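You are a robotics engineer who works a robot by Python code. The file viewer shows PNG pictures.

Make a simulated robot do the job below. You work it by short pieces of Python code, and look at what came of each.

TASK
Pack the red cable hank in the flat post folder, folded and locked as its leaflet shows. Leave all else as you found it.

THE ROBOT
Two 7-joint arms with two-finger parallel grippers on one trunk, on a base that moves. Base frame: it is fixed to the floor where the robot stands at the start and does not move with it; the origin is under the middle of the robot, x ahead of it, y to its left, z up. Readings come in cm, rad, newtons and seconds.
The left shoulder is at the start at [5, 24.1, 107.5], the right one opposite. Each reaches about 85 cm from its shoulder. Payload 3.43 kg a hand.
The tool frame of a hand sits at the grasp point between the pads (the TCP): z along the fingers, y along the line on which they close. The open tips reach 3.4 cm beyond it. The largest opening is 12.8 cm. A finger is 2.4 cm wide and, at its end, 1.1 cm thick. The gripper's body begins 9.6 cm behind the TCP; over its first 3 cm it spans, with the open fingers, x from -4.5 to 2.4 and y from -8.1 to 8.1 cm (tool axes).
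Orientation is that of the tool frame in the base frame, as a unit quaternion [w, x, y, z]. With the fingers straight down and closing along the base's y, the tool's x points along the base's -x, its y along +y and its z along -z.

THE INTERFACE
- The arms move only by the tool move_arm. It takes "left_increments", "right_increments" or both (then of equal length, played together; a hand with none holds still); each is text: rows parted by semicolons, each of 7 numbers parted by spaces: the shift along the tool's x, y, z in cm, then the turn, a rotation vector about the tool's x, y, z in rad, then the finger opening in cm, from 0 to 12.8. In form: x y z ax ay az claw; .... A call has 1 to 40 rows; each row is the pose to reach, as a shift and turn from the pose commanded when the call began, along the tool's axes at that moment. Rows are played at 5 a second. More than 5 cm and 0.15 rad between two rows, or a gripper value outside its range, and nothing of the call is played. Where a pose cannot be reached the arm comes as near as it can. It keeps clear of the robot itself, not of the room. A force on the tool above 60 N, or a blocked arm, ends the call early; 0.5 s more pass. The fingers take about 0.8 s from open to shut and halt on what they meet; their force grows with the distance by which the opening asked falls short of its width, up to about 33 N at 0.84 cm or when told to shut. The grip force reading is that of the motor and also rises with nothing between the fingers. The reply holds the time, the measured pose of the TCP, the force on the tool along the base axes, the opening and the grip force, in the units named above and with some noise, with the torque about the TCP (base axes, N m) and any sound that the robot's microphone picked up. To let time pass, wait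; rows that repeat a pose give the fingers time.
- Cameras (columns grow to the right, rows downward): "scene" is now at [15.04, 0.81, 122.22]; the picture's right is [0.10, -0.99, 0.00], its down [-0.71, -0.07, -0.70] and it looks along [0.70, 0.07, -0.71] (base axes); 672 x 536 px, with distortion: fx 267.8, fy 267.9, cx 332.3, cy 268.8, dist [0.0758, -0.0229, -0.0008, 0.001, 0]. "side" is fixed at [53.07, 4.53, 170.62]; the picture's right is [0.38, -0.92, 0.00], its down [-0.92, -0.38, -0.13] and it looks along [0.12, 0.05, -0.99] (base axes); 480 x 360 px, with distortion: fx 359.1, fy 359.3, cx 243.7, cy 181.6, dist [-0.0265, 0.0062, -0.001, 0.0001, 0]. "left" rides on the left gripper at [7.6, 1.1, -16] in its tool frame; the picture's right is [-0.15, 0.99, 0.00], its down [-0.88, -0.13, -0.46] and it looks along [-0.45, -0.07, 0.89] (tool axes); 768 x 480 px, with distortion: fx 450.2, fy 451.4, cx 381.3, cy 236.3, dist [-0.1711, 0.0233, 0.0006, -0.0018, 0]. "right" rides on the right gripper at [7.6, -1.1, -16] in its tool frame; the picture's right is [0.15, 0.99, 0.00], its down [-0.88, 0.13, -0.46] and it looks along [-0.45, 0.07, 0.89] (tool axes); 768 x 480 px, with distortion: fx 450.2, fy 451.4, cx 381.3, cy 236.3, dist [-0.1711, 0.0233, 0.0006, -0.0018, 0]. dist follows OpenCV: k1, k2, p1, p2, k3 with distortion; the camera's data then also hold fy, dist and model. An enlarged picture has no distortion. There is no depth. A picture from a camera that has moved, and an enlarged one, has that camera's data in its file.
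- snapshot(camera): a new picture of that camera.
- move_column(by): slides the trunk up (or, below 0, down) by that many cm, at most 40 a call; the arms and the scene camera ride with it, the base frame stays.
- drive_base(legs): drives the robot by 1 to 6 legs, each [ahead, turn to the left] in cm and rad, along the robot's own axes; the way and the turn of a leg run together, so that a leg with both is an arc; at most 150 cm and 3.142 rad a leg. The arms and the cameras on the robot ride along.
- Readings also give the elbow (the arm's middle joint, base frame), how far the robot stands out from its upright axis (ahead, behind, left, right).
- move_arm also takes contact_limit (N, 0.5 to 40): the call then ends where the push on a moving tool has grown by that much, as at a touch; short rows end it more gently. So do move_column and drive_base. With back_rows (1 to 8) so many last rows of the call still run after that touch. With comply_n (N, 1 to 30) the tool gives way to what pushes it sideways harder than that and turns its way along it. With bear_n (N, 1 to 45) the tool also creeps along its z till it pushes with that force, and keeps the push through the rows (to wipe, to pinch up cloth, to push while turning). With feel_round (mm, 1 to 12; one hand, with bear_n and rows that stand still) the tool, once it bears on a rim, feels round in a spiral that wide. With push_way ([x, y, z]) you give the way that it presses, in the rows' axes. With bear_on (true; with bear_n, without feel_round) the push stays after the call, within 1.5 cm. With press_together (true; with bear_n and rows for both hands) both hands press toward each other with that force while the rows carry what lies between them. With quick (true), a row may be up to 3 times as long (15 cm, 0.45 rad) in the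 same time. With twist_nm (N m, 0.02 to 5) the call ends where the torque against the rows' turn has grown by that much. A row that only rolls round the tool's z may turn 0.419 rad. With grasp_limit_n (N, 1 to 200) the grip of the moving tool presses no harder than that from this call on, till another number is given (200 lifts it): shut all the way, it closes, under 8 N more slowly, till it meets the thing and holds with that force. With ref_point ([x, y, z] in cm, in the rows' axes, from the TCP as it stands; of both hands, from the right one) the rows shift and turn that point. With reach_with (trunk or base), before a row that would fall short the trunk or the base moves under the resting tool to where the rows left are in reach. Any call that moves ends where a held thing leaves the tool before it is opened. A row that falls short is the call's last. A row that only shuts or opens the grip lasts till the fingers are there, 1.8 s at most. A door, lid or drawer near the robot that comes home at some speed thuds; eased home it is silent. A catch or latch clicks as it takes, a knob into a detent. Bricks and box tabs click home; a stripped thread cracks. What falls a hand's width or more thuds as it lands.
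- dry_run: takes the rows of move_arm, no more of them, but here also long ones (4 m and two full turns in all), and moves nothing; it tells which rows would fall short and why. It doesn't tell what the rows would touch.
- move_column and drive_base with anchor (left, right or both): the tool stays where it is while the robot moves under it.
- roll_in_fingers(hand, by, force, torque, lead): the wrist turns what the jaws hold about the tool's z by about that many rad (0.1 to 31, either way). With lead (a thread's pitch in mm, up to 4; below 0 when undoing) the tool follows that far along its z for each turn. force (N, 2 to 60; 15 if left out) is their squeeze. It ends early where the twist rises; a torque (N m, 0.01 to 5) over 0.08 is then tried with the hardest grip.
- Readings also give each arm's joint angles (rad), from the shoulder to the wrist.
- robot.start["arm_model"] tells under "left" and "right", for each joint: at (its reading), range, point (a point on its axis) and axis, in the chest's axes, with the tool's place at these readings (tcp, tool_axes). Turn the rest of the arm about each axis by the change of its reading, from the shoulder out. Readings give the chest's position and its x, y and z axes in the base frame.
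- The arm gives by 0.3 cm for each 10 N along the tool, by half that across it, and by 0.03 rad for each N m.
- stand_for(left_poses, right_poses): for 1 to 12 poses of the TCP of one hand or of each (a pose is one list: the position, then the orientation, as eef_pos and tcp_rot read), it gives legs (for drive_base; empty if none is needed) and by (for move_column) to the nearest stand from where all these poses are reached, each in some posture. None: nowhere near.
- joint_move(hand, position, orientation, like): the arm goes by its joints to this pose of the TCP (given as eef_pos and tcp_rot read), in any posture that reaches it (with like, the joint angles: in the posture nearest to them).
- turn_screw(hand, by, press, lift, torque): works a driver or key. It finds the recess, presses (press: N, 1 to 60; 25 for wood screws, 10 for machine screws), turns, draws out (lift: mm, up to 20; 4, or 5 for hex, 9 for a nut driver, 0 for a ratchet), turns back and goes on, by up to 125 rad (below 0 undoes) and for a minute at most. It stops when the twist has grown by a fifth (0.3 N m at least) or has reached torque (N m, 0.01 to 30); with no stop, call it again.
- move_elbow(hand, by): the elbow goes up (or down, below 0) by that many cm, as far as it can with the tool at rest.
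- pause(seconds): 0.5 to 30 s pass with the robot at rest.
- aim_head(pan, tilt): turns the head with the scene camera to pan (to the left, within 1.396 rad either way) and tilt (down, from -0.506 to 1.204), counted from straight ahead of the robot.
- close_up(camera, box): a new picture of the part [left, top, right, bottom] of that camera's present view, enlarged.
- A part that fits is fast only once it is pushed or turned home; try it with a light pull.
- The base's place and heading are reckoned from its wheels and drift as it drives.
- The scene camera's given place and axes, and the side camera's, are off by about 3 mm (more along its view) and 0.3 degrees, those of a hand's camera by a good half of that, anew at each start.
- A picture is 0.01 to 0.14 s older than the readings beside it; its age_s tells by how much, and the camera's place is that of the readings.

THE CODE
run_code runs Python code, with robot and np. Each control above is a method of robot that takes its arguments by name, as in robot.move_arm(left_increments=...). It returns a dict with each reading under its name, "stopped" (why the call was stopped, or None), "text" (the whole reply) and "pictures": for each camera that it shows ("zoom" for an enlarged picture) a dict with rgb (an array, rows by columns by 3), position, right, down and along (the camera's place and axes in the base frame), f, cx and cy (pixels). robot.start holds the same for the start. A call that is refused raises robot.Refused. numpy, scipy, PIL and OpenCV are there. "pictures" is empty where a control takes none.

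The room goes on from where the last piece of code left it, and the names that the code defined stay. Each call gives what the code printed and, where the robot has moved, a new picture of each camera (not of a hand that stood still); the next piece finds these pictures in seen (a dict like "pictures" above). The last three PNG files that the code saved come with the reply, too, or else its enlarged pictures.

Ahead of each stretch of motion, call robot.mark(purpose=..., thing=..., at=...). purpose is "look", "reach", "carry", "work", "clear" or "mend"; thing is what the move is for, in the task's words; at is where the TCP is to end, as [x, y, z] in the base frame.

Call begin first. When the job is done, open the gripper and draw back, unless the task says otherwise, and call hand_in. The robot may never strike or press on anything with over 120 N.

Request:
begin()

```text
The code runs in /workdir/runs/start0.
time_s: 0.0
left_eef_pos: [39.81, 19.03, 103.47]
left_tcp_rot: [0.001, -0.001, 1.0, 0.0]
left_contact_force: [0.3, -0.5, 0.3]
left_wrist_torque: [-0.03, 0.02, 0.0]
left_gripper_width: 12.8
left_finger_force: 0.1
left_joint angles: [1.925, 0.759, -1.37, 1.838, -1.185, 1.916, -1.967]
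left_elbow: [27.08, 43.84, 116.41]
right_eef_pos: [41.69, -14.53, 96.3]
right_tcp_rot: [0.0, 0.0, 1.0, 0.0]
right_contact_force: [0.5, 0.9, 0.9]
right_wrist_torque: [0.0, 0.02, 0.01]
right_gripper_width: 12.79
right_finger_force: 0.1
right_joint angles: [1.58, 0.607, -1.175, 1.852, -1.447, 1.953, -1.873]
right_elbow: [31.44, -40.75, 108.45]
trunk travel left (down, up): [-24.6, 15.5]
robot x, y, heading: [-0.06, -0.06, -0.001]
stands out: [46.1, 28.0, 50.6, 47.0]
chest position: [-0.03, -0.04, 107.58]
chest axes: [[1.0, 0.0, 0.0], [0.0, 1.0, 0.0], [0.0, 0.0, 1.0]]
head pan, tilt: [0.099, 0.796]
at 0 s; pictures: scene, right, left, side
```

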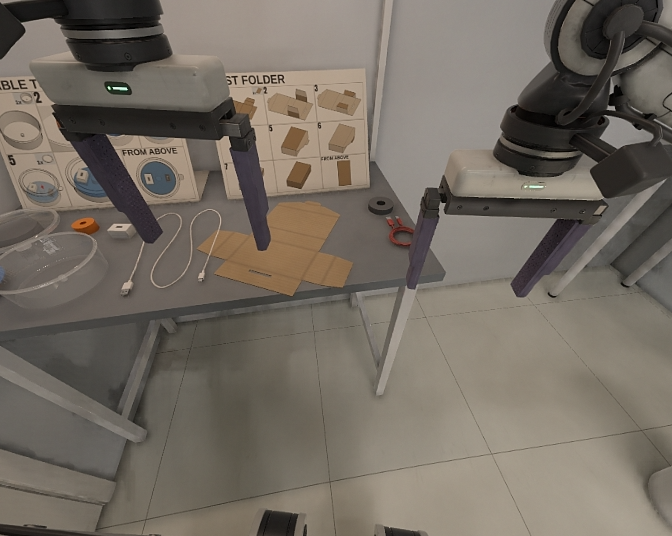

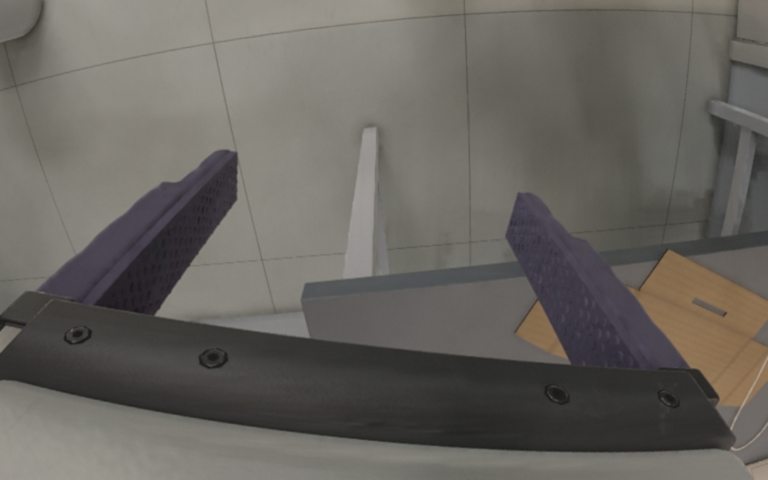

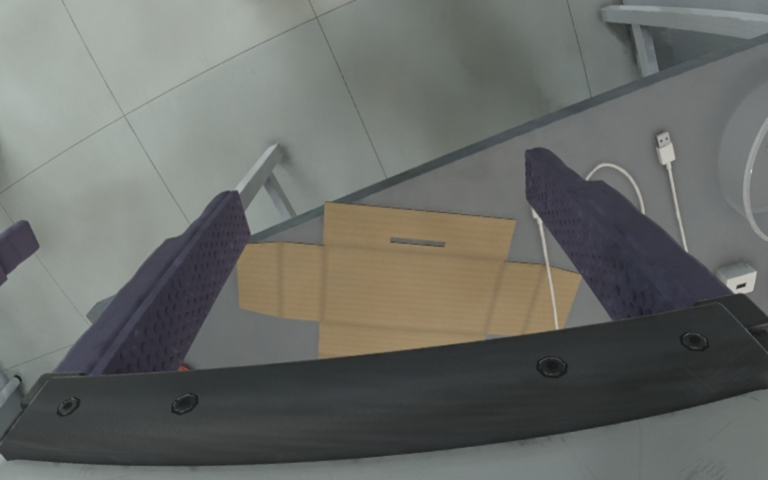

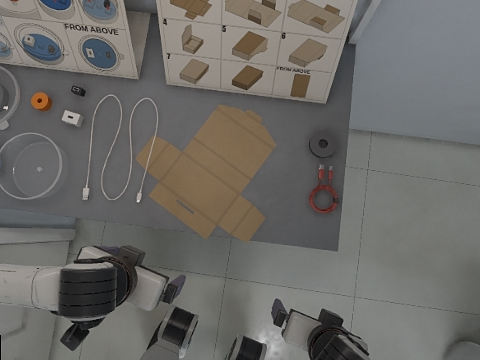

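```python
from PIL import Image
import cv2
print(robot.start.keys())
r=robot.close_up(camera="scene", box=[215,60,385,205])
z=r['pictures']['zoom']; print({k:(v if k!='rgb' else v.shape) for k,v in z.items()})
Image.fromarray(z['rgb']).save('leaf_scene.png')
r=robot.close_up(camera="side", box=[150,0,360,110])
z=r['pictures']['zoom']; print({k:(v if k!='rgb' else v.shape) for k,v in z.items()})
Image.fromarray(z['rgb']).save('leaf_side.png')
r=robot.close_up(camera="side", box=[125,90,355,255])
z=r['pictures']['zoom']; print({k:(v if k!='rgb' else v.shape) for k,v in z.items()})
Image.fromarray(z['rgb']).save('blank_side.png')
```

```text
dict_keys(['stopped', 'text', 'time_s', 'left_eef_pos', 'left_tcp_rot', 'left_contact_force', 'left_wrist_torque', 'left_gripper_width', 'left_finger_force', 'left_joint angles', 'left_elbow', 'right_eef_pos', 'right_tcp_rot', 'right_contact_force', 'right_wrist_torque', 'right_gripper_width', 'right_finger_force', 'right_joint angles', 'right_elbow', 'trunk travel left (down, up)', 'robot x, y, heading', 'stands out', 'chest position', 'chest axes', 'head pan, tilt', 'pictures', 'arm_model'])
{'position': array([ 15.04,   0.81, 122.22]), 'right': array([ 0.0999, -0.995 ,  0.    ]), 'down': array([-0.7103, -0.0713, -0.7002]), 'along': array([ 0.6967,  0.07  , -0.7139]), 'f': 1039.9, 'cx': 458.6, 'cy': 780.9, 'age_s': 0.035, 'rgb': (538, 672, 3)}
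{'position': array([ 53.07,   4.53, 170.62]), 'right': array([ 0.3834, -0.9236,  0.    ]), 'down': array([-0.9153, -0.3799, -0.1337]), 'along': array([ 0.1235,  0.0513, -0.991 ]), 'f': 814.6, 'cx': 214.0, 'cy': 419.4, 'age_s': 0.095, 'rgb': (358, 480, 3)}
{'position': array([ 53.07,   4.53, 170.62]), 'right': array([ 0.3834, -0.9236,  0.    ]), 'down': array([-0.9153, -0.3799, -0.1337]), 'along': array([ 0.1235,  0.0513, -0.991 ]), 'f': 746.5, 'cx': 247.7, 'cy': 198.0, 'age_s': 0.095, 'rgb': (358, 480, 3)}
at 0 s; pictures: leaf_scene.png, leaf_side.png, blank_side.png
```

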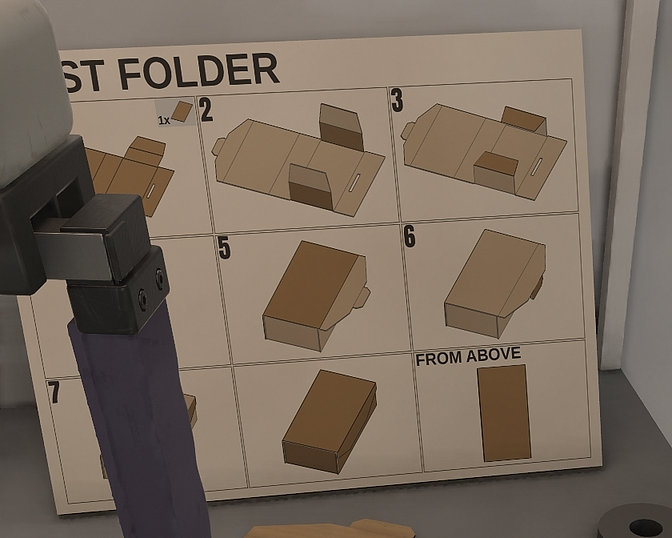

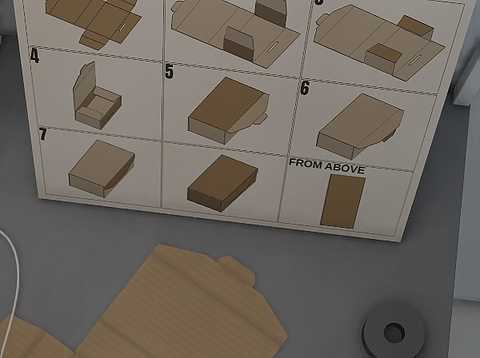

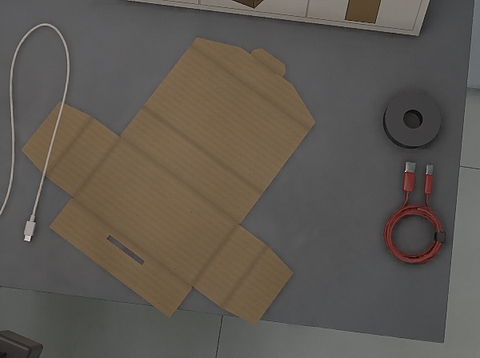

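```python
def zoom(cam, box):
    r=robot.close_up(camera=cam, box=[float(b) for b in box]); return r['pictures']['zoom']
def mont(zs, name, cols=2, sc=1.0):
    ims=[z['rgb'] if isinstance(z,dict) else z for z in zs]
    h=max(i.shape[0] for i in ims); w=max(i.shape[1] for i in ims)
    rows=(len(ims)+cols-1)//cols
    M=np.zeros((rows*h,cols*w,3),np.uint8)
    for k,i in enumerate(ims):
        M[(k//cols)*h:(k//cols)*h+i.shape[0],(k%cols)*w:(k%cols)*w+i.shape[1]]=i
    if sc!=1: M=cv2.resize(M,None,fx=sc,fy=sc,interpolation=cv2.INTER_CUBIC)
    Image.fromarray(M).save(name)
mont([zoom('side',b) for b in ([160,15,228,62],[220,18,288,66],[278,24,346,72],[160,48,228,92],[215,52,283,98],[155,-5,230,40])],'a.png',cols=3,sc=1.3)
mont([zoom('scene',b) for b in ([262,82,318,126],[310,80,366,124],[268,120,322,162],[314,116,368,160],[272,154,324,196],[225,85,275,125])],'b.png',cols=3)
```

```text
Traceback (most recent call last):
  File "code2", line 13, in <module>
    mont([zoom('side',b) for b in ([160,15,228,62],[220,18,288,66],[278,24,346,72],[160,48,228,92],[215,52,283,98],[155,-5,230,40])],'a.png',cols=3,sc=1.3)
          ~~~~^^^^^^^^^^
  File "code2", line 3, in zoom
    r=robot.close_up(camera=cam, box=[float(b) for b in box]); return r['pictures']['zoom']
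Refused: -5.0 is not a number from 0 to 360
at 0 s; pictures: 007_zoom.png, 008_zoom.png, 009_zoom.png
```

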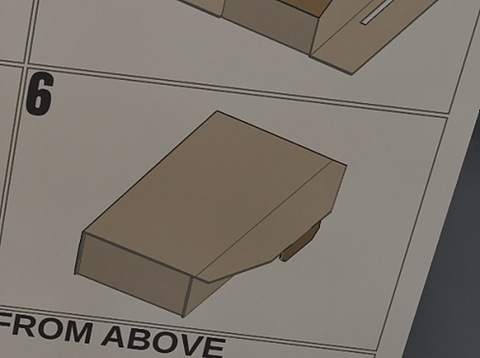

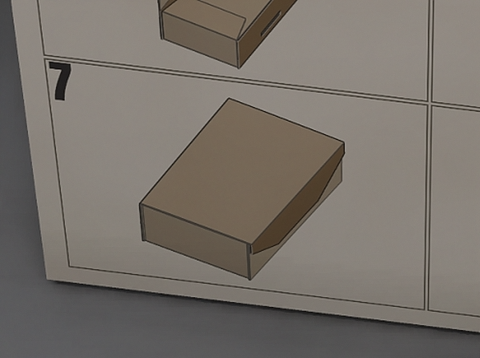

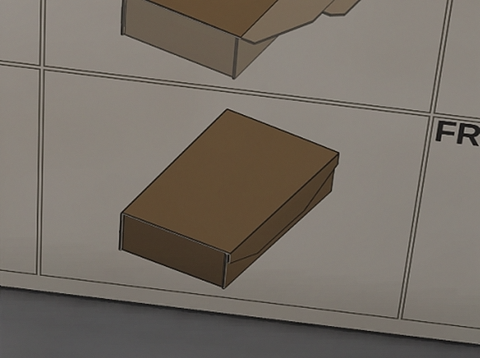

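```python
mont([zoom('side',b) for b in ([160,15,228,62],[220,18,288,66],[160,0,230,40],[220,0,290,40])],'a.png',cols=2,sc=1.5)
mont([zoom('scene',b) for b in ([262,82,318,126],[310,80,366,124],[268,120,322,162],[225,85,275,125])],'b.png',cols=2)
```

```text
at 0 s; pictures: a.png, b.png
```

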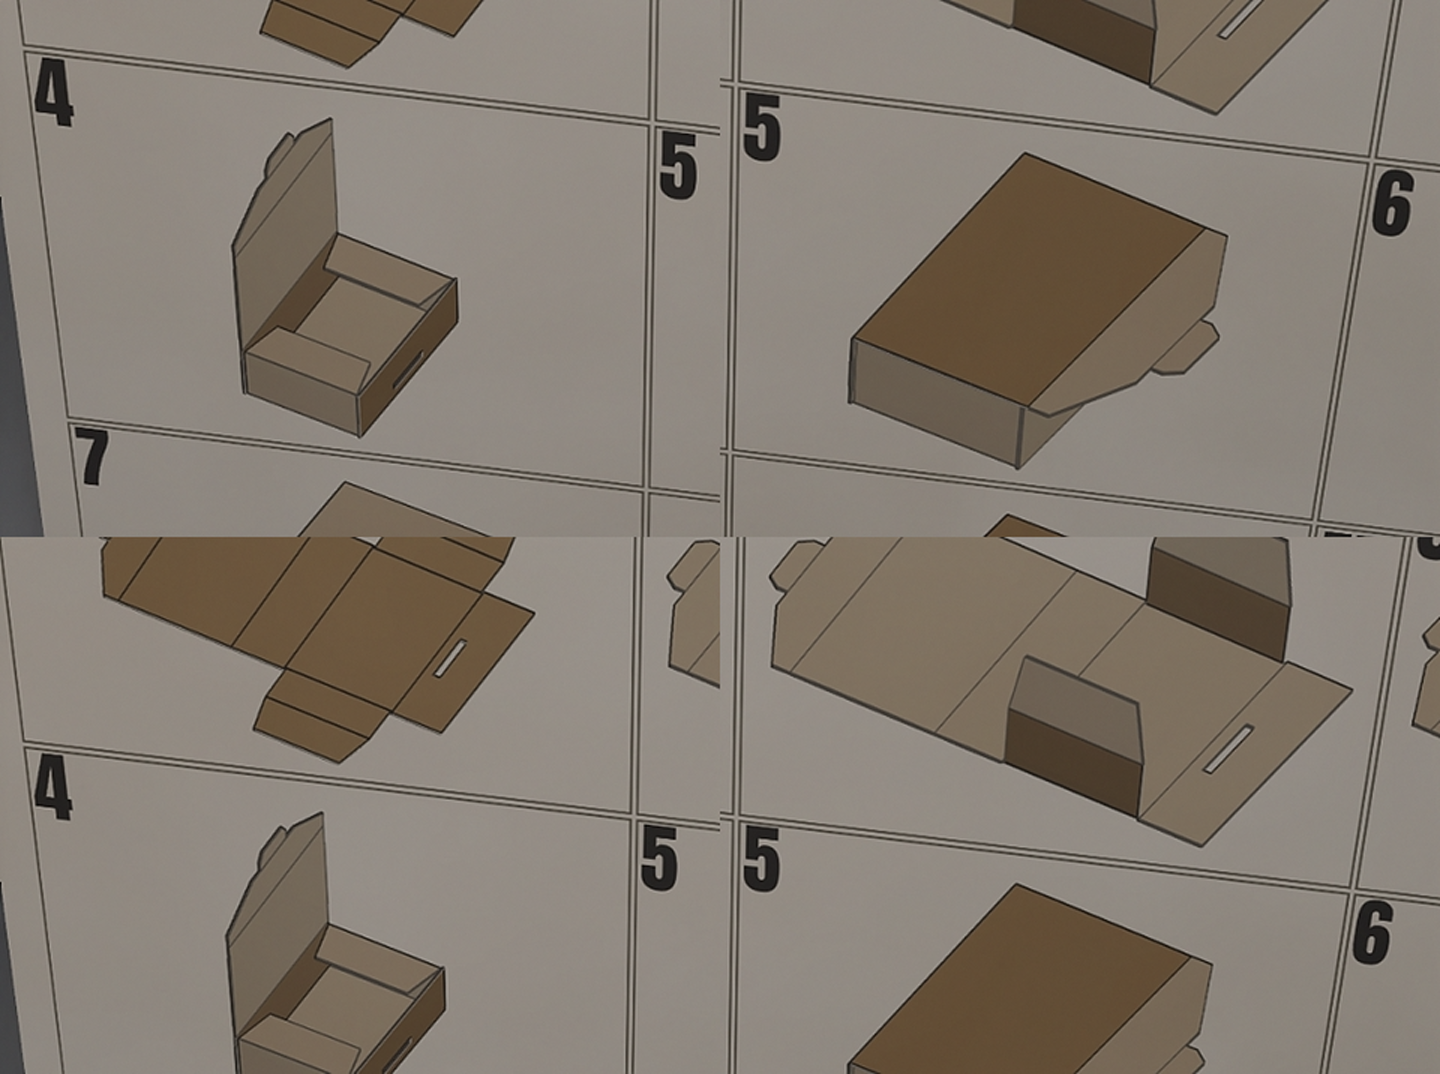

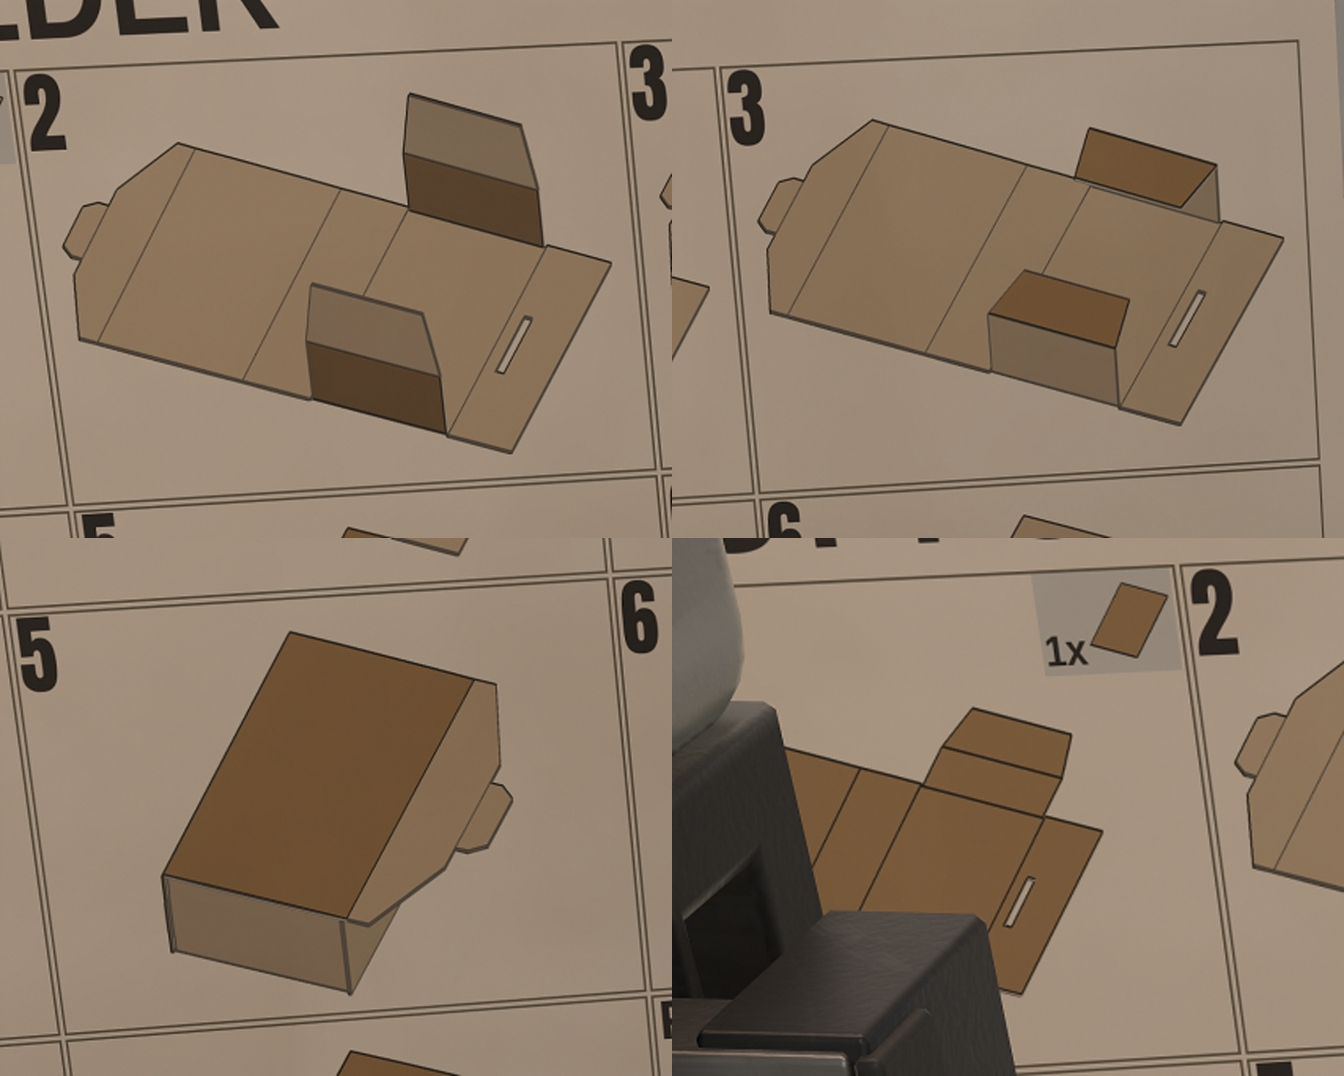

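```python
Z={}
Z['sc_blank']=zoom('scene',[190,190,360,305])
Z['sc_hank']=zoom('scene',[355,190,435,254])
Z['sd_hank']=zoom('side',[280,155,360,215])
Z['l_blank']=zoom('left',[225,180,600,380])
Z['l_cable']=zoom('left',[480,200,660,340])
Z['sc_cable']=zoom('scene',[175,215,255,290])
mont([Z['sc_blank']],'a.png',cols=1,sc=2)
mont([Z['l_blank']],'b.png',cols=1,sc=2)
mont([Z['sc_hank'],Z['sd_hank'],Z['l_cable'],Z['sc_cable']],'c.png',cols=2)
print(robot.start['arm_model'])
for k,p in robot.start['pictures'].items(): print(k,{a:(b if a!='rgb' else b.shape) for a,b in p.items()})
```

```text
{'left': {'at': [1.92545, 0.75992, -1.37043, 1.83836, -1.18578, 1.91655, -1.96734], 'range': [[-1.15192, 2.96706], [-0.40143, 2.56563], [-2.56563, 2.56563], [0.03491, 2.51327], [-2.86234, 2.86234], [-2.00713, 2.00713], [-3.00197, 3.00197]], 'point': [[5.0, 17.68, 0.0], [5.0, 24.12, 0.0], [11.32, 30.52, 2.34], [27.2, 44.05, 8.64], [32.31, 36.68, 12.61], [39.74, 18.98, 19.54], [39.74, 18.98, 14.04]], 'axis': [[0.0, -1.0, 0.0], [-0.3472, 0.0, 0.9378], [-0.6798, -0.6888, -0.2517], [0.4689, -0.1443, -0.8714], [-0.3642, 0.8672, -0.3396], [0.9219, 0.3875, 0.0009], [-0.0011, 0.0003, 1.0]], 'slides': [False, False, False, False, False, False, False], 'tcp': [39.76, 18.98, -4.06], 'tool_axes': [[-1.0, -0.0014, -0.0011], [-0.0014, 1.0, -0.0003], [0.0011, -0.0003, -1.0]]}, 'right': {'at': [1.57917, 0.60807, -1.1753, 1.85197, -1.4467, 1.95233, -1.87221], 'range': [[-1.15192, 2.96706], [-0.40143, 2.56563], [-2.56563, 2.56563], [0.03491, 2.51327], [-2.86234, 2.86234], [-2.00713, 2.00713], [-3.00197, 3.00197]], 'point': [[5.0, -17.67, 0.0], [5.0, -24.11, 0.0], [12.63, -29.43, 0.06], [31.49, -40.31, 0.99], [36.0, -32.48, 4.8], [41.63, -14.4, 12.39], [41.62, -14.4, 6.89]], 'axis': [[0.0, -1.0, 0.0], [0.0083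, 0.0, -1.0], [0.8208, -0.5712, 0.0068], [-0.2277, -0.3162, 0.921], [0.2755, 0.8862, 0.3724], [-0.9549, 0.2968, 0.0002], [-0.0001, 0.0001, -1.0]], 'slides': [False, False, False, False, False, False, False], 'tcp': [41.62, -14.4, -11.21], 'tool_axes': [[-1.0, -0.0001, 0.0001], [-0.0001, 1.0, 0.0001], [-0.0001, 0.0001, -1.0]]}}
scene {'position': array([ 15.04,   0.81, 122.22]), 'right': array([ 0.0999, -0.995 ,  0.    ]), 'down': array([-0.7103, -0.0713, -0.7002]), 'along': array([ 0.6967,  0.07  , -0.7139]), 'f': 267.8, 'cx': 332.3, 'cy': 268.8, 'fy': 267.9, 'dist': array([ 0.0758, -0.0229, -0.0008,  0.001 ,  0.    ]), 'model': 'radial', 'age_s': 0.035, 'rgb': (536, 672, 3)}
right {'position': array([ 33.98, -15.35, 112.26]), 'right': array([-0.1463,  0.9892, -0.    ]), 'down': array([0.8808, 0.1303, 0.4553]), 'along': array([ 0.4505,  0.0666, -0.8903]), 'f': 450.2, 'cx': 381.3, 'cy': 236.3, 'fy': 451.4, 'dist': array([-0.1711,  0.0233,  0.0006, -0.0018,  0.    ]), 'model': 'radial', 'age_s': 0.028, 'rgb': (480, 768, 3)}
left {'position': array([ 32.05,  20.08, 119.45]), 'right': array([ 0.1442,  0.9895, -0.0015]), 'down': array([ 0.8809, -0.1277,  0.4557]), 'along': array([ 0.4508, -0.0671, -0.8901]), 'f': 450.2, 'cx': 381.3, 'cy': 236.3, 'fy': 451.4, 'dist': array([-0.1711,  0.0233,  0.0006, -0.0018,  0.    ]), 'model': 'radial', 'age_s': 0.045, 'rgb': (480, 768, 3)}
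side {'position': array([ 53.07,   4.53, 170.62]), 'right': array([ 0.3834, -0.9236,  0.    ]), 'down': array([-0.9153, -0.3799, -0.1337]), 'along': array([ 0.1235,  0.0513, -0.991 ]), 'f': 359.1, 'cx': 243.7, 'cy': 181.6, 'fy': 359.3, 'dist': array([-0.0265,  0.0062, -0.001 ,  0.0001,  0.    ]), 'model': 'radial', 'age_s': 0.095, 'rgb': (360, 480, 3)}
at 0 s; pictures: a.png, b.png, c.png
```

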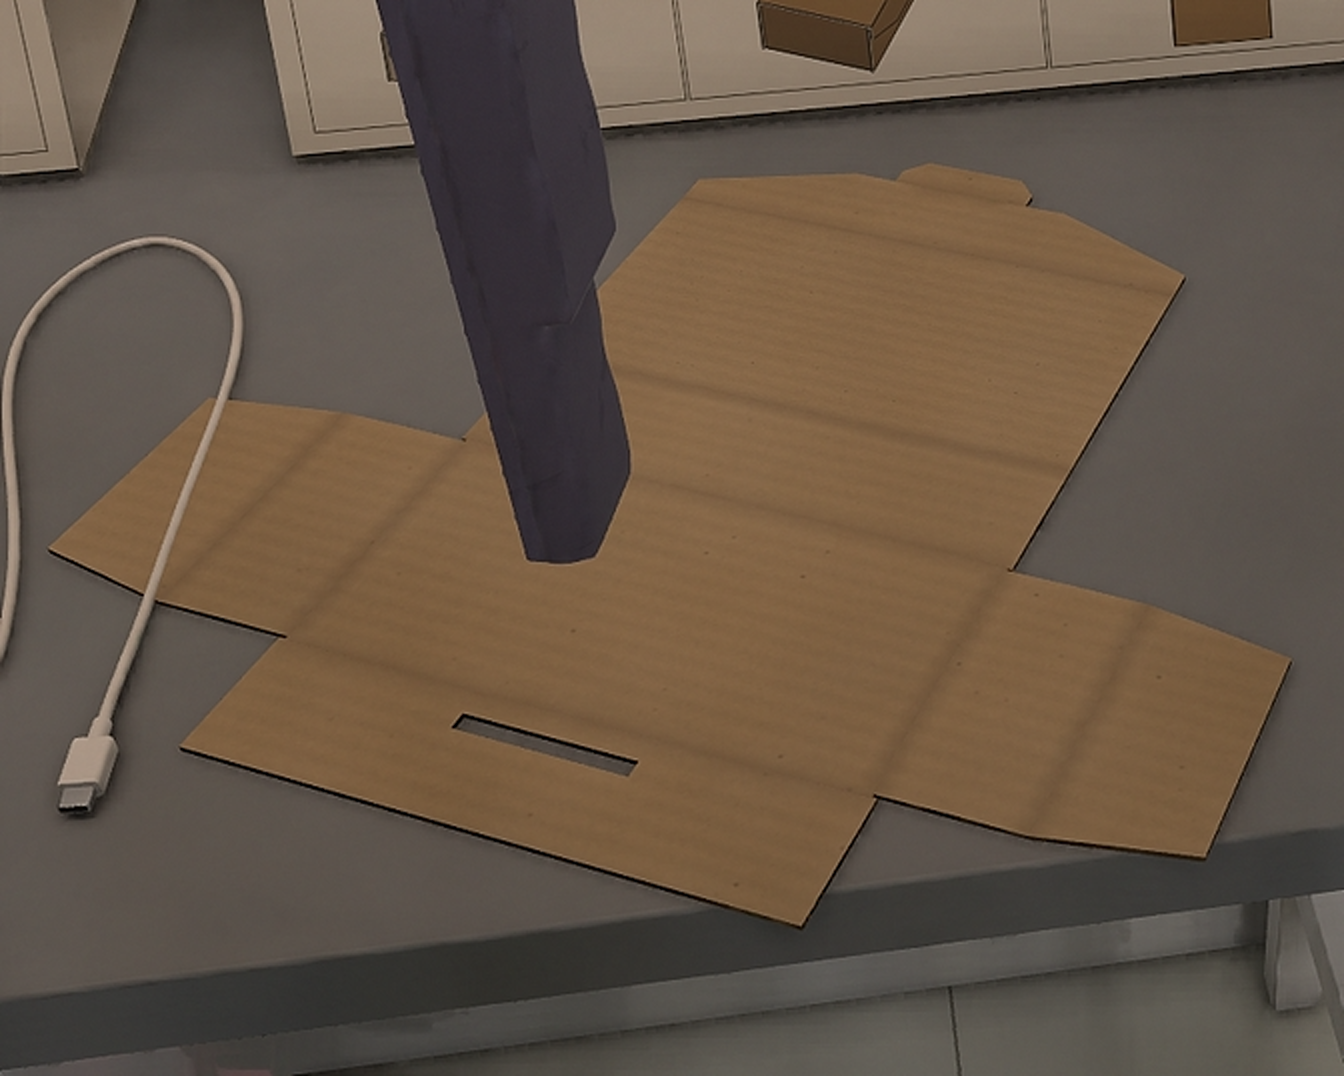

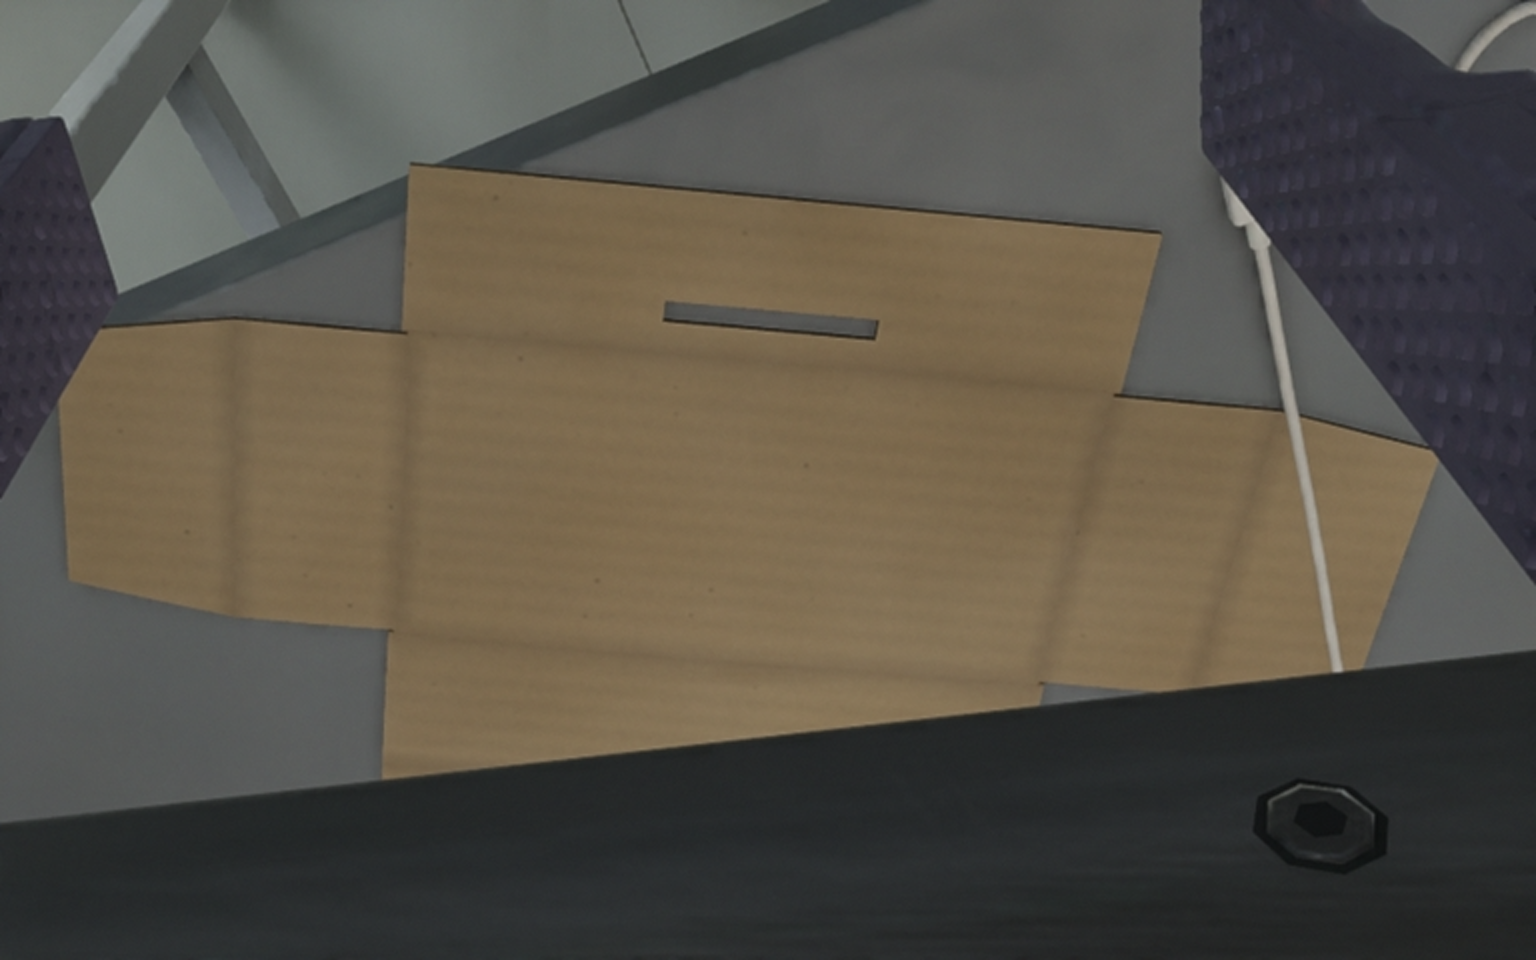

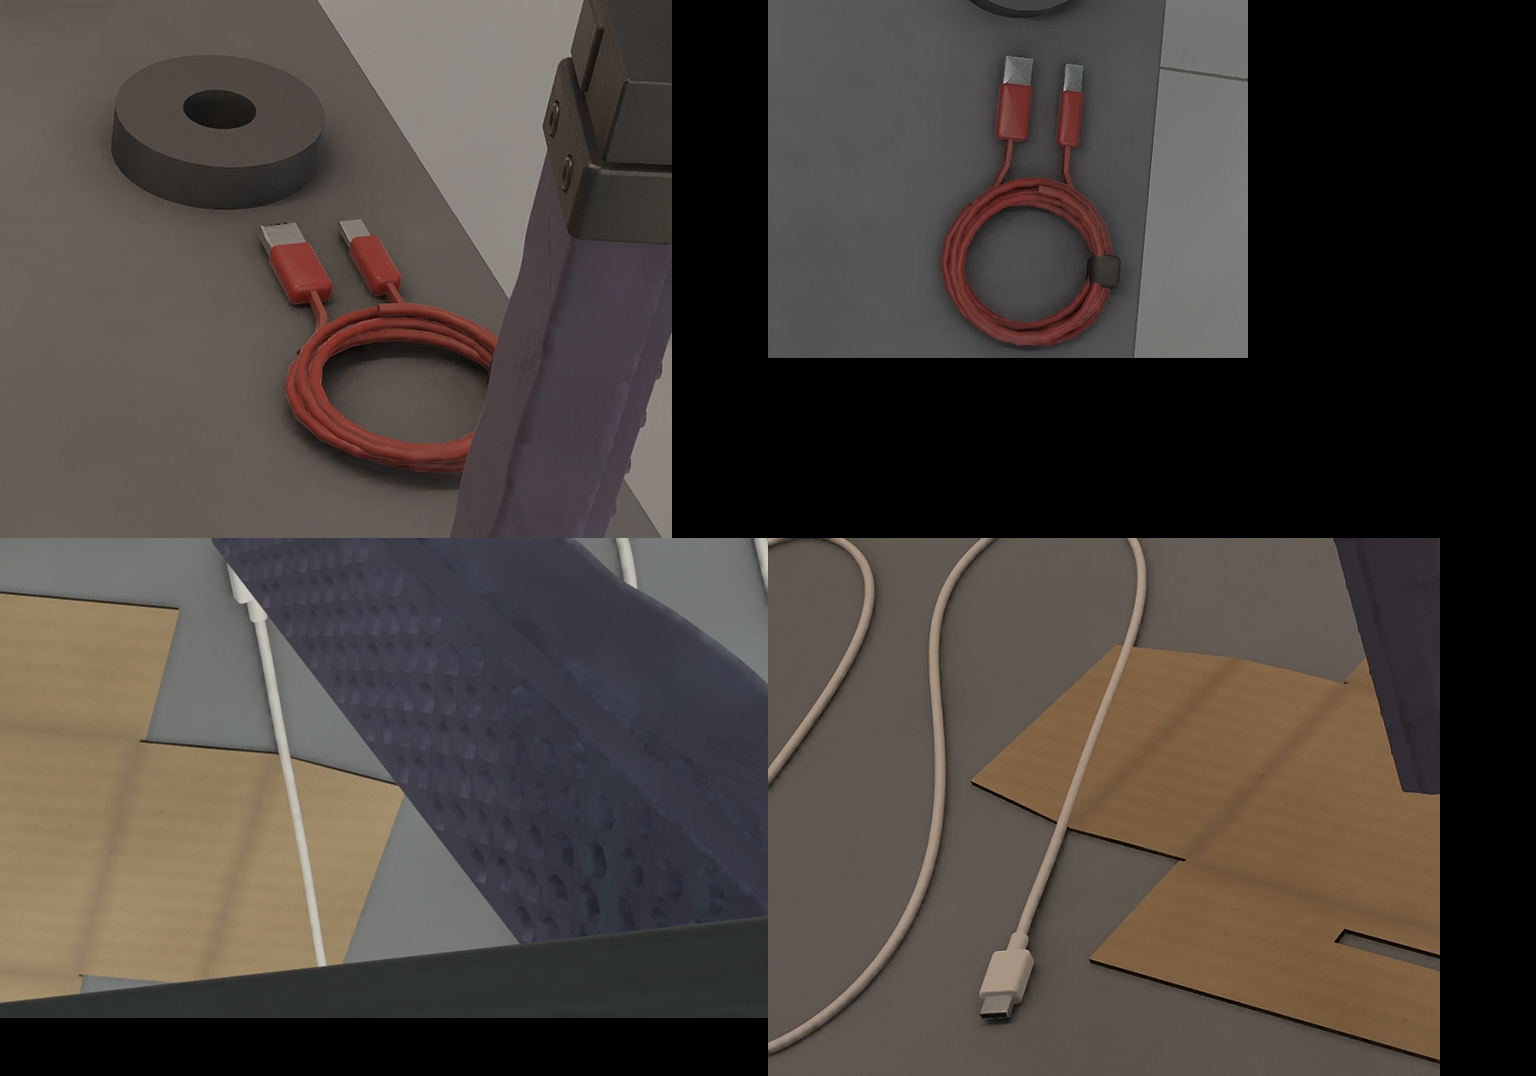

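```python
from scipy.spatial.transform import Rotation as Rot
np.set_printoptions(precision=2,suppress=True,linewidth=160)
def ray(p,u,v):
    fx=p['f']; fy=p.get('fy',fx)
    if p.get('dist') is not None:
        K=np.array([[fx,0,p['cx']],[0,fy,p['cy']],[0,0,1]])
        xy=cv2.undistortPointsIter(np.array([[[u,v]]],float),K,np.array(p['dist'],float),None,None,(3,100,1e-9))[0,0]
    else: xy=((u-p['cx'])/fx,(v-p['cy'])/fy)
    d=np.array(p['right'])*xy[0]+np.array(p['down'])*xy[1]+np.array(p['along'])
    return np.array(p['position'],float),d/np.linalg.norm(d)
def proj(p,P):
    P=np.atleast_2d(np.array(P,float))-np.array(p['position'])
    c=np.stack([P@np.array(p['right']),P@np.array(p['down']),P@np.array(p['along'])],1)
    x=c[:,0]/c[:,2]; y=c[:,1]/c[:,2]
    if p.get('dist') is not None:
        k1,k2,p1,p2,k3=p['dist']; r2=x*x+y*y; g=1+k1*r2+k2*r2**2+k3*r2**3
        x,y=x*g+2*p1*x*y+p2*(r2+2*x*x), y*g+p1*(r2+2*y*y)+2*p2*x*y
    return np.stack([p['f']*x+p['cx'],p.get('fy',p['f'])*y+p['cy']],1)
def onz(p,u,v,z):
    o,d=ray(p,u,v); return o+d*(z-o[2])/d[2]
def tri(obs):
    A=np.zeros((3,3));b=np.zeros(3);R=[ray(*o) for o in obs]
    for o,d in R:
        M=np.eye(3)-np.outer(d,d);A+=M;b+=M@o
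    X=np.linalg.solve(A,b)
    return X,np.array([np.linalg.norm(np.cross(X-o,d)) for o,d in R])
Z['sd_blank']=zoom('side',[125,90,355,255])
sc=Z['sc_blank'];lb=Z['l_blank'];sd=Z['sd_blank']
h=lambda u:(u+0.5)/2-0.5
pts={'FL':((180,745),(1161,234),(49.5,227)),'FR':((803,924),(411,165),(169,318)),'BFR':((875,795),(406,333),(192,287)),'BFL':((286,635),(1118,397),(73,198)),'BBR':((1012,569),(391,630),(239,225)),'BBL':((464,438),(1043,683),(120,137))}
for k,(a,b,c) in pts.items():
    print(k,tri([(sc,h(a[0]),h(a[1])),(lb,h(b[0]),h(b[1])),(sd,*c)]), tri([(sc,h(a[0]),h(a[1])),(lb,h(b[0]),h(b[1]))])[0])
zs=[zoom('side',b) for b in ([130,125,210,185],[190,95,290,170],[140,175,230,243],[200,180,290,248])]
Z['sd4']=zs
mont(zs,'a.png',cols=2,sc=1.5)
```

```text
FL (array([51.91, 30.12, 80.36]), array([0.19, 0.24, 0.11])) [52.45 30.49 79.62]
FR (array([47.47, 12.27, 80.38]), array([0.24, 0.16, 0.13])) [47.8  12.24 79.9 ]
BFR (array([51.91, 11.22, 80.42]), array([0.19, 0.18, 0.12])) [52.34 11.2  79.88]
BFL (array([56.28, 28.91, 80.46]), array([0.27, 0.32, 0.15])) [57.28 29.43 79.29]
BBR (array([60.98,  8.88, 80.48]), array([0.23, 0.23, 0.13])) [61.73  8.82 79.73]
BBL (array([65.4 , 26.67, 80.47]), array([0.25, 0.29, 0.12])) [66.64 27.12 79.31]
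at 0 s; pictures: a.png
```

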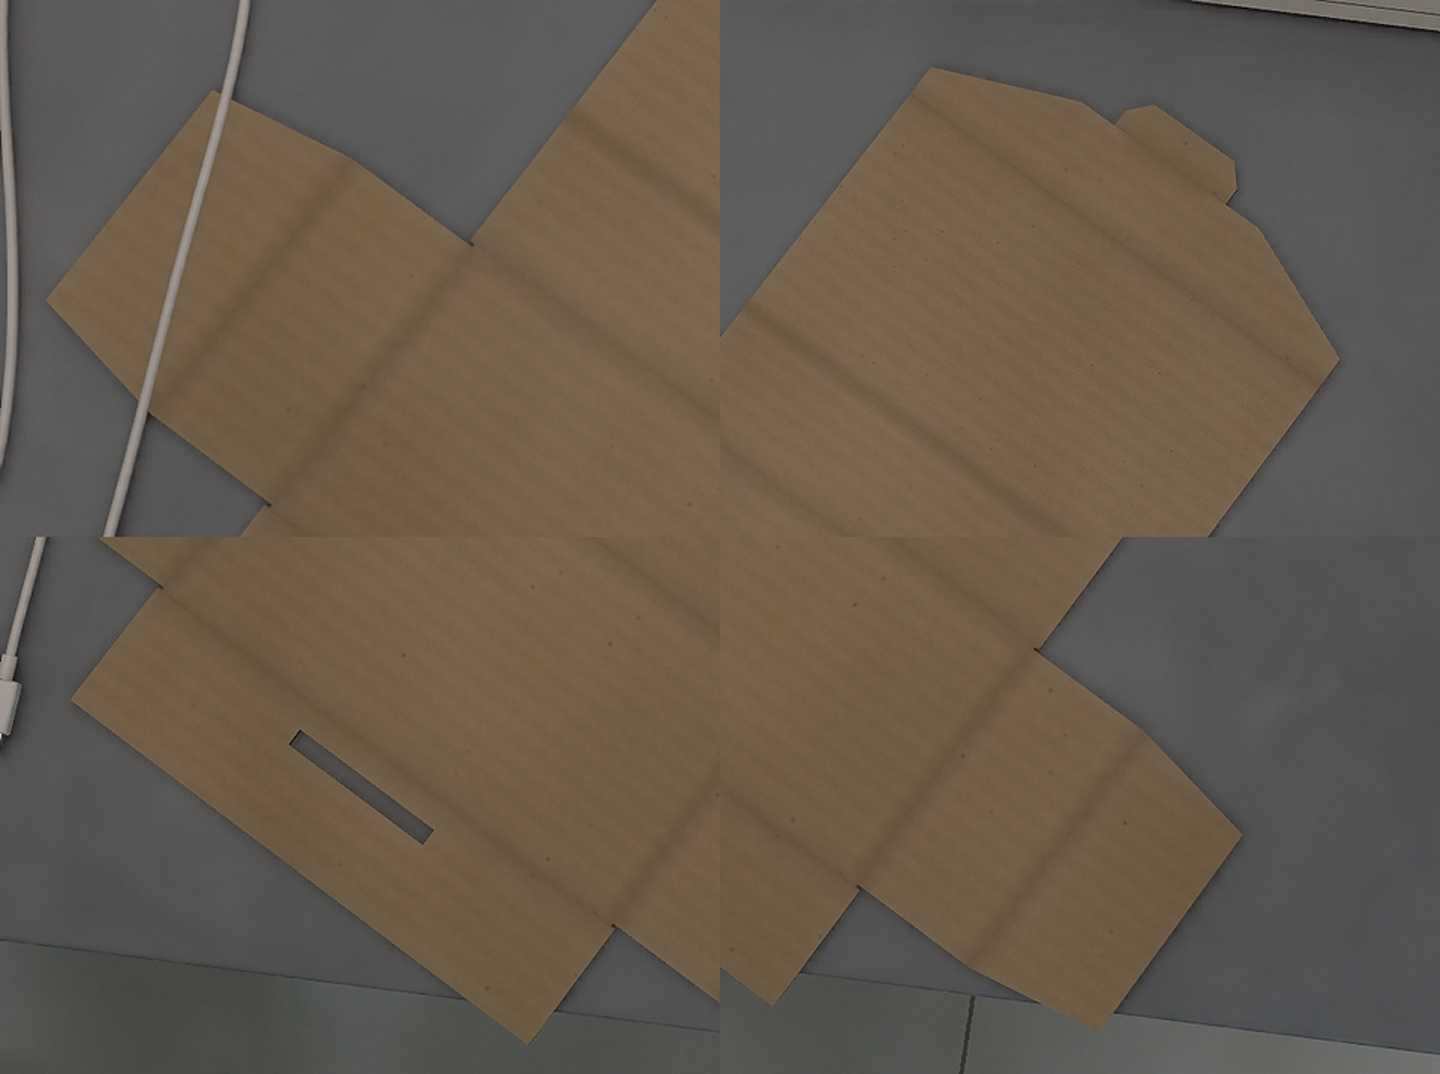

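```python
def ortho(ps,origin,ex,ey,xr,yr,s=20,grid=1,name=None,lab=5):
    # picture right = ex, picture up = ey
    xs=np.arange(xr[0],xr[1],1/s); ys=np.arange(yr[1],yr[0],-1/s)
    X,Y=np.meshgrid(xs,ys)
    P=np.array(origin)+X.reshape(-1,1)*np.array(ex)+Y.reshape(-1,1)*np.array(ey)
    out=np.zeros(X.shape+(3,),np.uint8)
    if isinstance(ps,dict): ps=[ps]
    for p in ps:
        uv=proj(p,P).astype(np.float32)
        u=uv[:,0].reshape(X.shape);v=uv[:,1].reshape(X.shape)
        im=cv2.remap(np.ascontiguousarray(p['rgb']),u,v,cv2.INTER_CUBIC)
        m=(u>1)&(v>1)&(u<p['rgb'].shape[1]-2)&(v<p['rgb'].shape[0]-2)
        out[m]=im[m]
    out=np.clip(out.astype(float)*1.5,0,255).astype(np.uint8)
    if grid:
        ov=out.copy()
        for g in np.arange(np.ceil(xr[0]/grid)*grid,xr[1],grid):
            c=int(round((g-xr[0])*s)); cv2.line(ov,(c,0),(c,out.shape[0]),(0,255,255) if g%lab==0 else (0,0,255),1)
        for g in np.arange(np.ceil(yr[0]/grid)*grid,yr[1],grid):
            c=int(round((yr[1]-g)*s)); cv2.line(ov,(0,c),(out.shape[1],c),(0,255,255) if g%lab==0 else (0,0,255),1)
        out=cv2.addWeighted(out,0.8,ov,0.2,0)
        for g in np.arange(np.ceil(xr[0]/lab)*lab,xr[1],lab):
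            cv2.putText(out,'%g'%g,(int((g-xr[0])*s)+2,12),0,0.45,(255,255,0),1)
        for g in np.arange(np.ceil(yr[0]/lab)*lab,yr[1],lab):
            cv2.putText(out,'%g'%g,(2,int((yr[1]-g)*s)-2),0,0.45,(255,255,0),1)
    if name: Image.fromarray(out).save(name)
    return out
sdfull=robot.start['pictures']['side']
o=ortho([sdfull,sd]+zs,[0,0,80.4],[0,-1,0],[1,0,0],(-70,30),(30,110),s=13,grid=5,name='a.png')
q=lambda i,u,v:onz(zs[i],(u-720*(i%2)+.5)/1.5-.5,(v-537*(i//2)+.5)/1.5-.5,80.4)
BFL=q(0,270,504);BBL=q(0,472,244);BFR=q(3,859,887);BBR=q(3,1037,650)
C0=(BFL+BBL+BFR+BBR)/4
eu=(BFR-BFL+BBR-BBL);eu/=np.linalg.norm(eu); ev=np.cross([0,0,1],eu)
print(C0,eu,ev,np.degrees(np.arctan2(ev[1],ev[0])))
L=lambda P:np.array([(P-C0)@eu,(P-C0)@ev])
for n,(i,u,v) in dict(BFL=(0,270,504),BBL=(0,472,244),BFR=(3,859,887),BBR=(3,1037,650),DLf=(0,46,300),DLb=(0,213,90),SLb=(0,350,157),DRb=(3,1243,834),DRf=(3,1100,1031),SRb=(3,1148,731),SRf=(3,968,967),FL=(2,71,699),FR=(2,528,1045),s1=(2,301,730),s2=(2,290,744),s3=(2,434,830),s4=(2,423,845),LFl=(1,932,67),LFr=(1,1340,358),LF2l=(1,1083,101),LF2r=(1,1259,227),T1=(1,1115,124),T2=(1,1125,110),T3=(1,1155,104),T4=(1,1235,161),T5=(1,1238,190),T6=(1,1227,204),LCl=(1,912,94),LCr=(1,1319,385),BCl=(1,748,303),e1=(2,0,939),e2=(3,1439,1054)).items(): print(n,L(q(i,u,v)),q(i,u,v))
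o=ortho([sd]+zs,C0,eu,ev,(-21,21),(-12,28),s=30,grid=1,name='b.png')
```

```text
[58.57 18.92 80.4 ] [-0.24 -0.97  0.  ] [ 0.97 -0.24  0.  ] -13.951883045736924
BFL [-9.11 -4.68] [56.23 28.89 80.4 ]
BBL [-9.12  4.68] [65.31 26.64 80.4 ]
BFR [ 9.1  -4.69] [51.83 11.22 80.4 ]
BBR [9.14 4.69] [60.92  8.92 80.4 ]
DLf [-17.92  -3.87] [59.14 37.24 80.4 ]
DLb [-17.92   3.82] [66.6  35.38 80.4 ]
SLb [-13.51   4.61] [66.31 30.92 80.4 ]
DRb [17.86  3.87] [58.02  0.65 80.4 ]
DRf [17.88 -3.77] [50.6   2.48 80.4 ]
SRb [13.52  4.71] [59.89  4.66 80.4 ]
SRf [13.36 -4.64] [50.85  7.07 80.4 ]
FL [-9.22 -9.27] [51.8  30.09 80.4 ]
FR [ 9.16 -9.27] [47.37 12.26 80.4 ]
s1 [-2.69 -5.68] [53.71 22.9  80.4 ]
s2 [-2.7  -6.24] [53.17 23.04 80.4 ]
s3 [ 2.67 -5.68] [52.42 17.7  80.4 ]
s4 [ 2.68 -6.26] [51.85 17.83 80.4 ]
LFl [-9.2 20.5] [80.69 22.9  80.4 ]
LFr [ 9.12 20.54] [76.31  5.11 80.4 ]
LF2l [-4.   22.74] [81.61 17.32 80.4 ]
LF2r [ 3.93 22.73] [79.69  9.62 80.4 ]
T1 [-2.55 22.74] [81.25 15.91 80.4 ]
T2 [-2.57 23.38] [81.88 15.78 80.4 ]
T3 [-1.83 24.21] [82.51 14.85 80.4 ]
T4 [ 1.78 24.21] [81.64 11.35 80.4 ]
T5 [ 2.51 23.4 ] [80.67 10.84 80.4 ]
T6 [ 2.49 22.74] [80.04 11.01 80.4 ]
LCl [-9.17 19.25] [79.47 23.17 80.4 ]
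LCr [ 9.1  19.29] [75.1   5.44 80.4 ]
BCl [-9.21  9.5 ] [70.01 25.56 80.4 ]
e1 [ -6.27 -16.57] [44.01 29.   80.4 ]
e2 [26.84  1.97] [54.02 -7.6  80.4 ]
at 0 s; pictures: a.png, b.png
```

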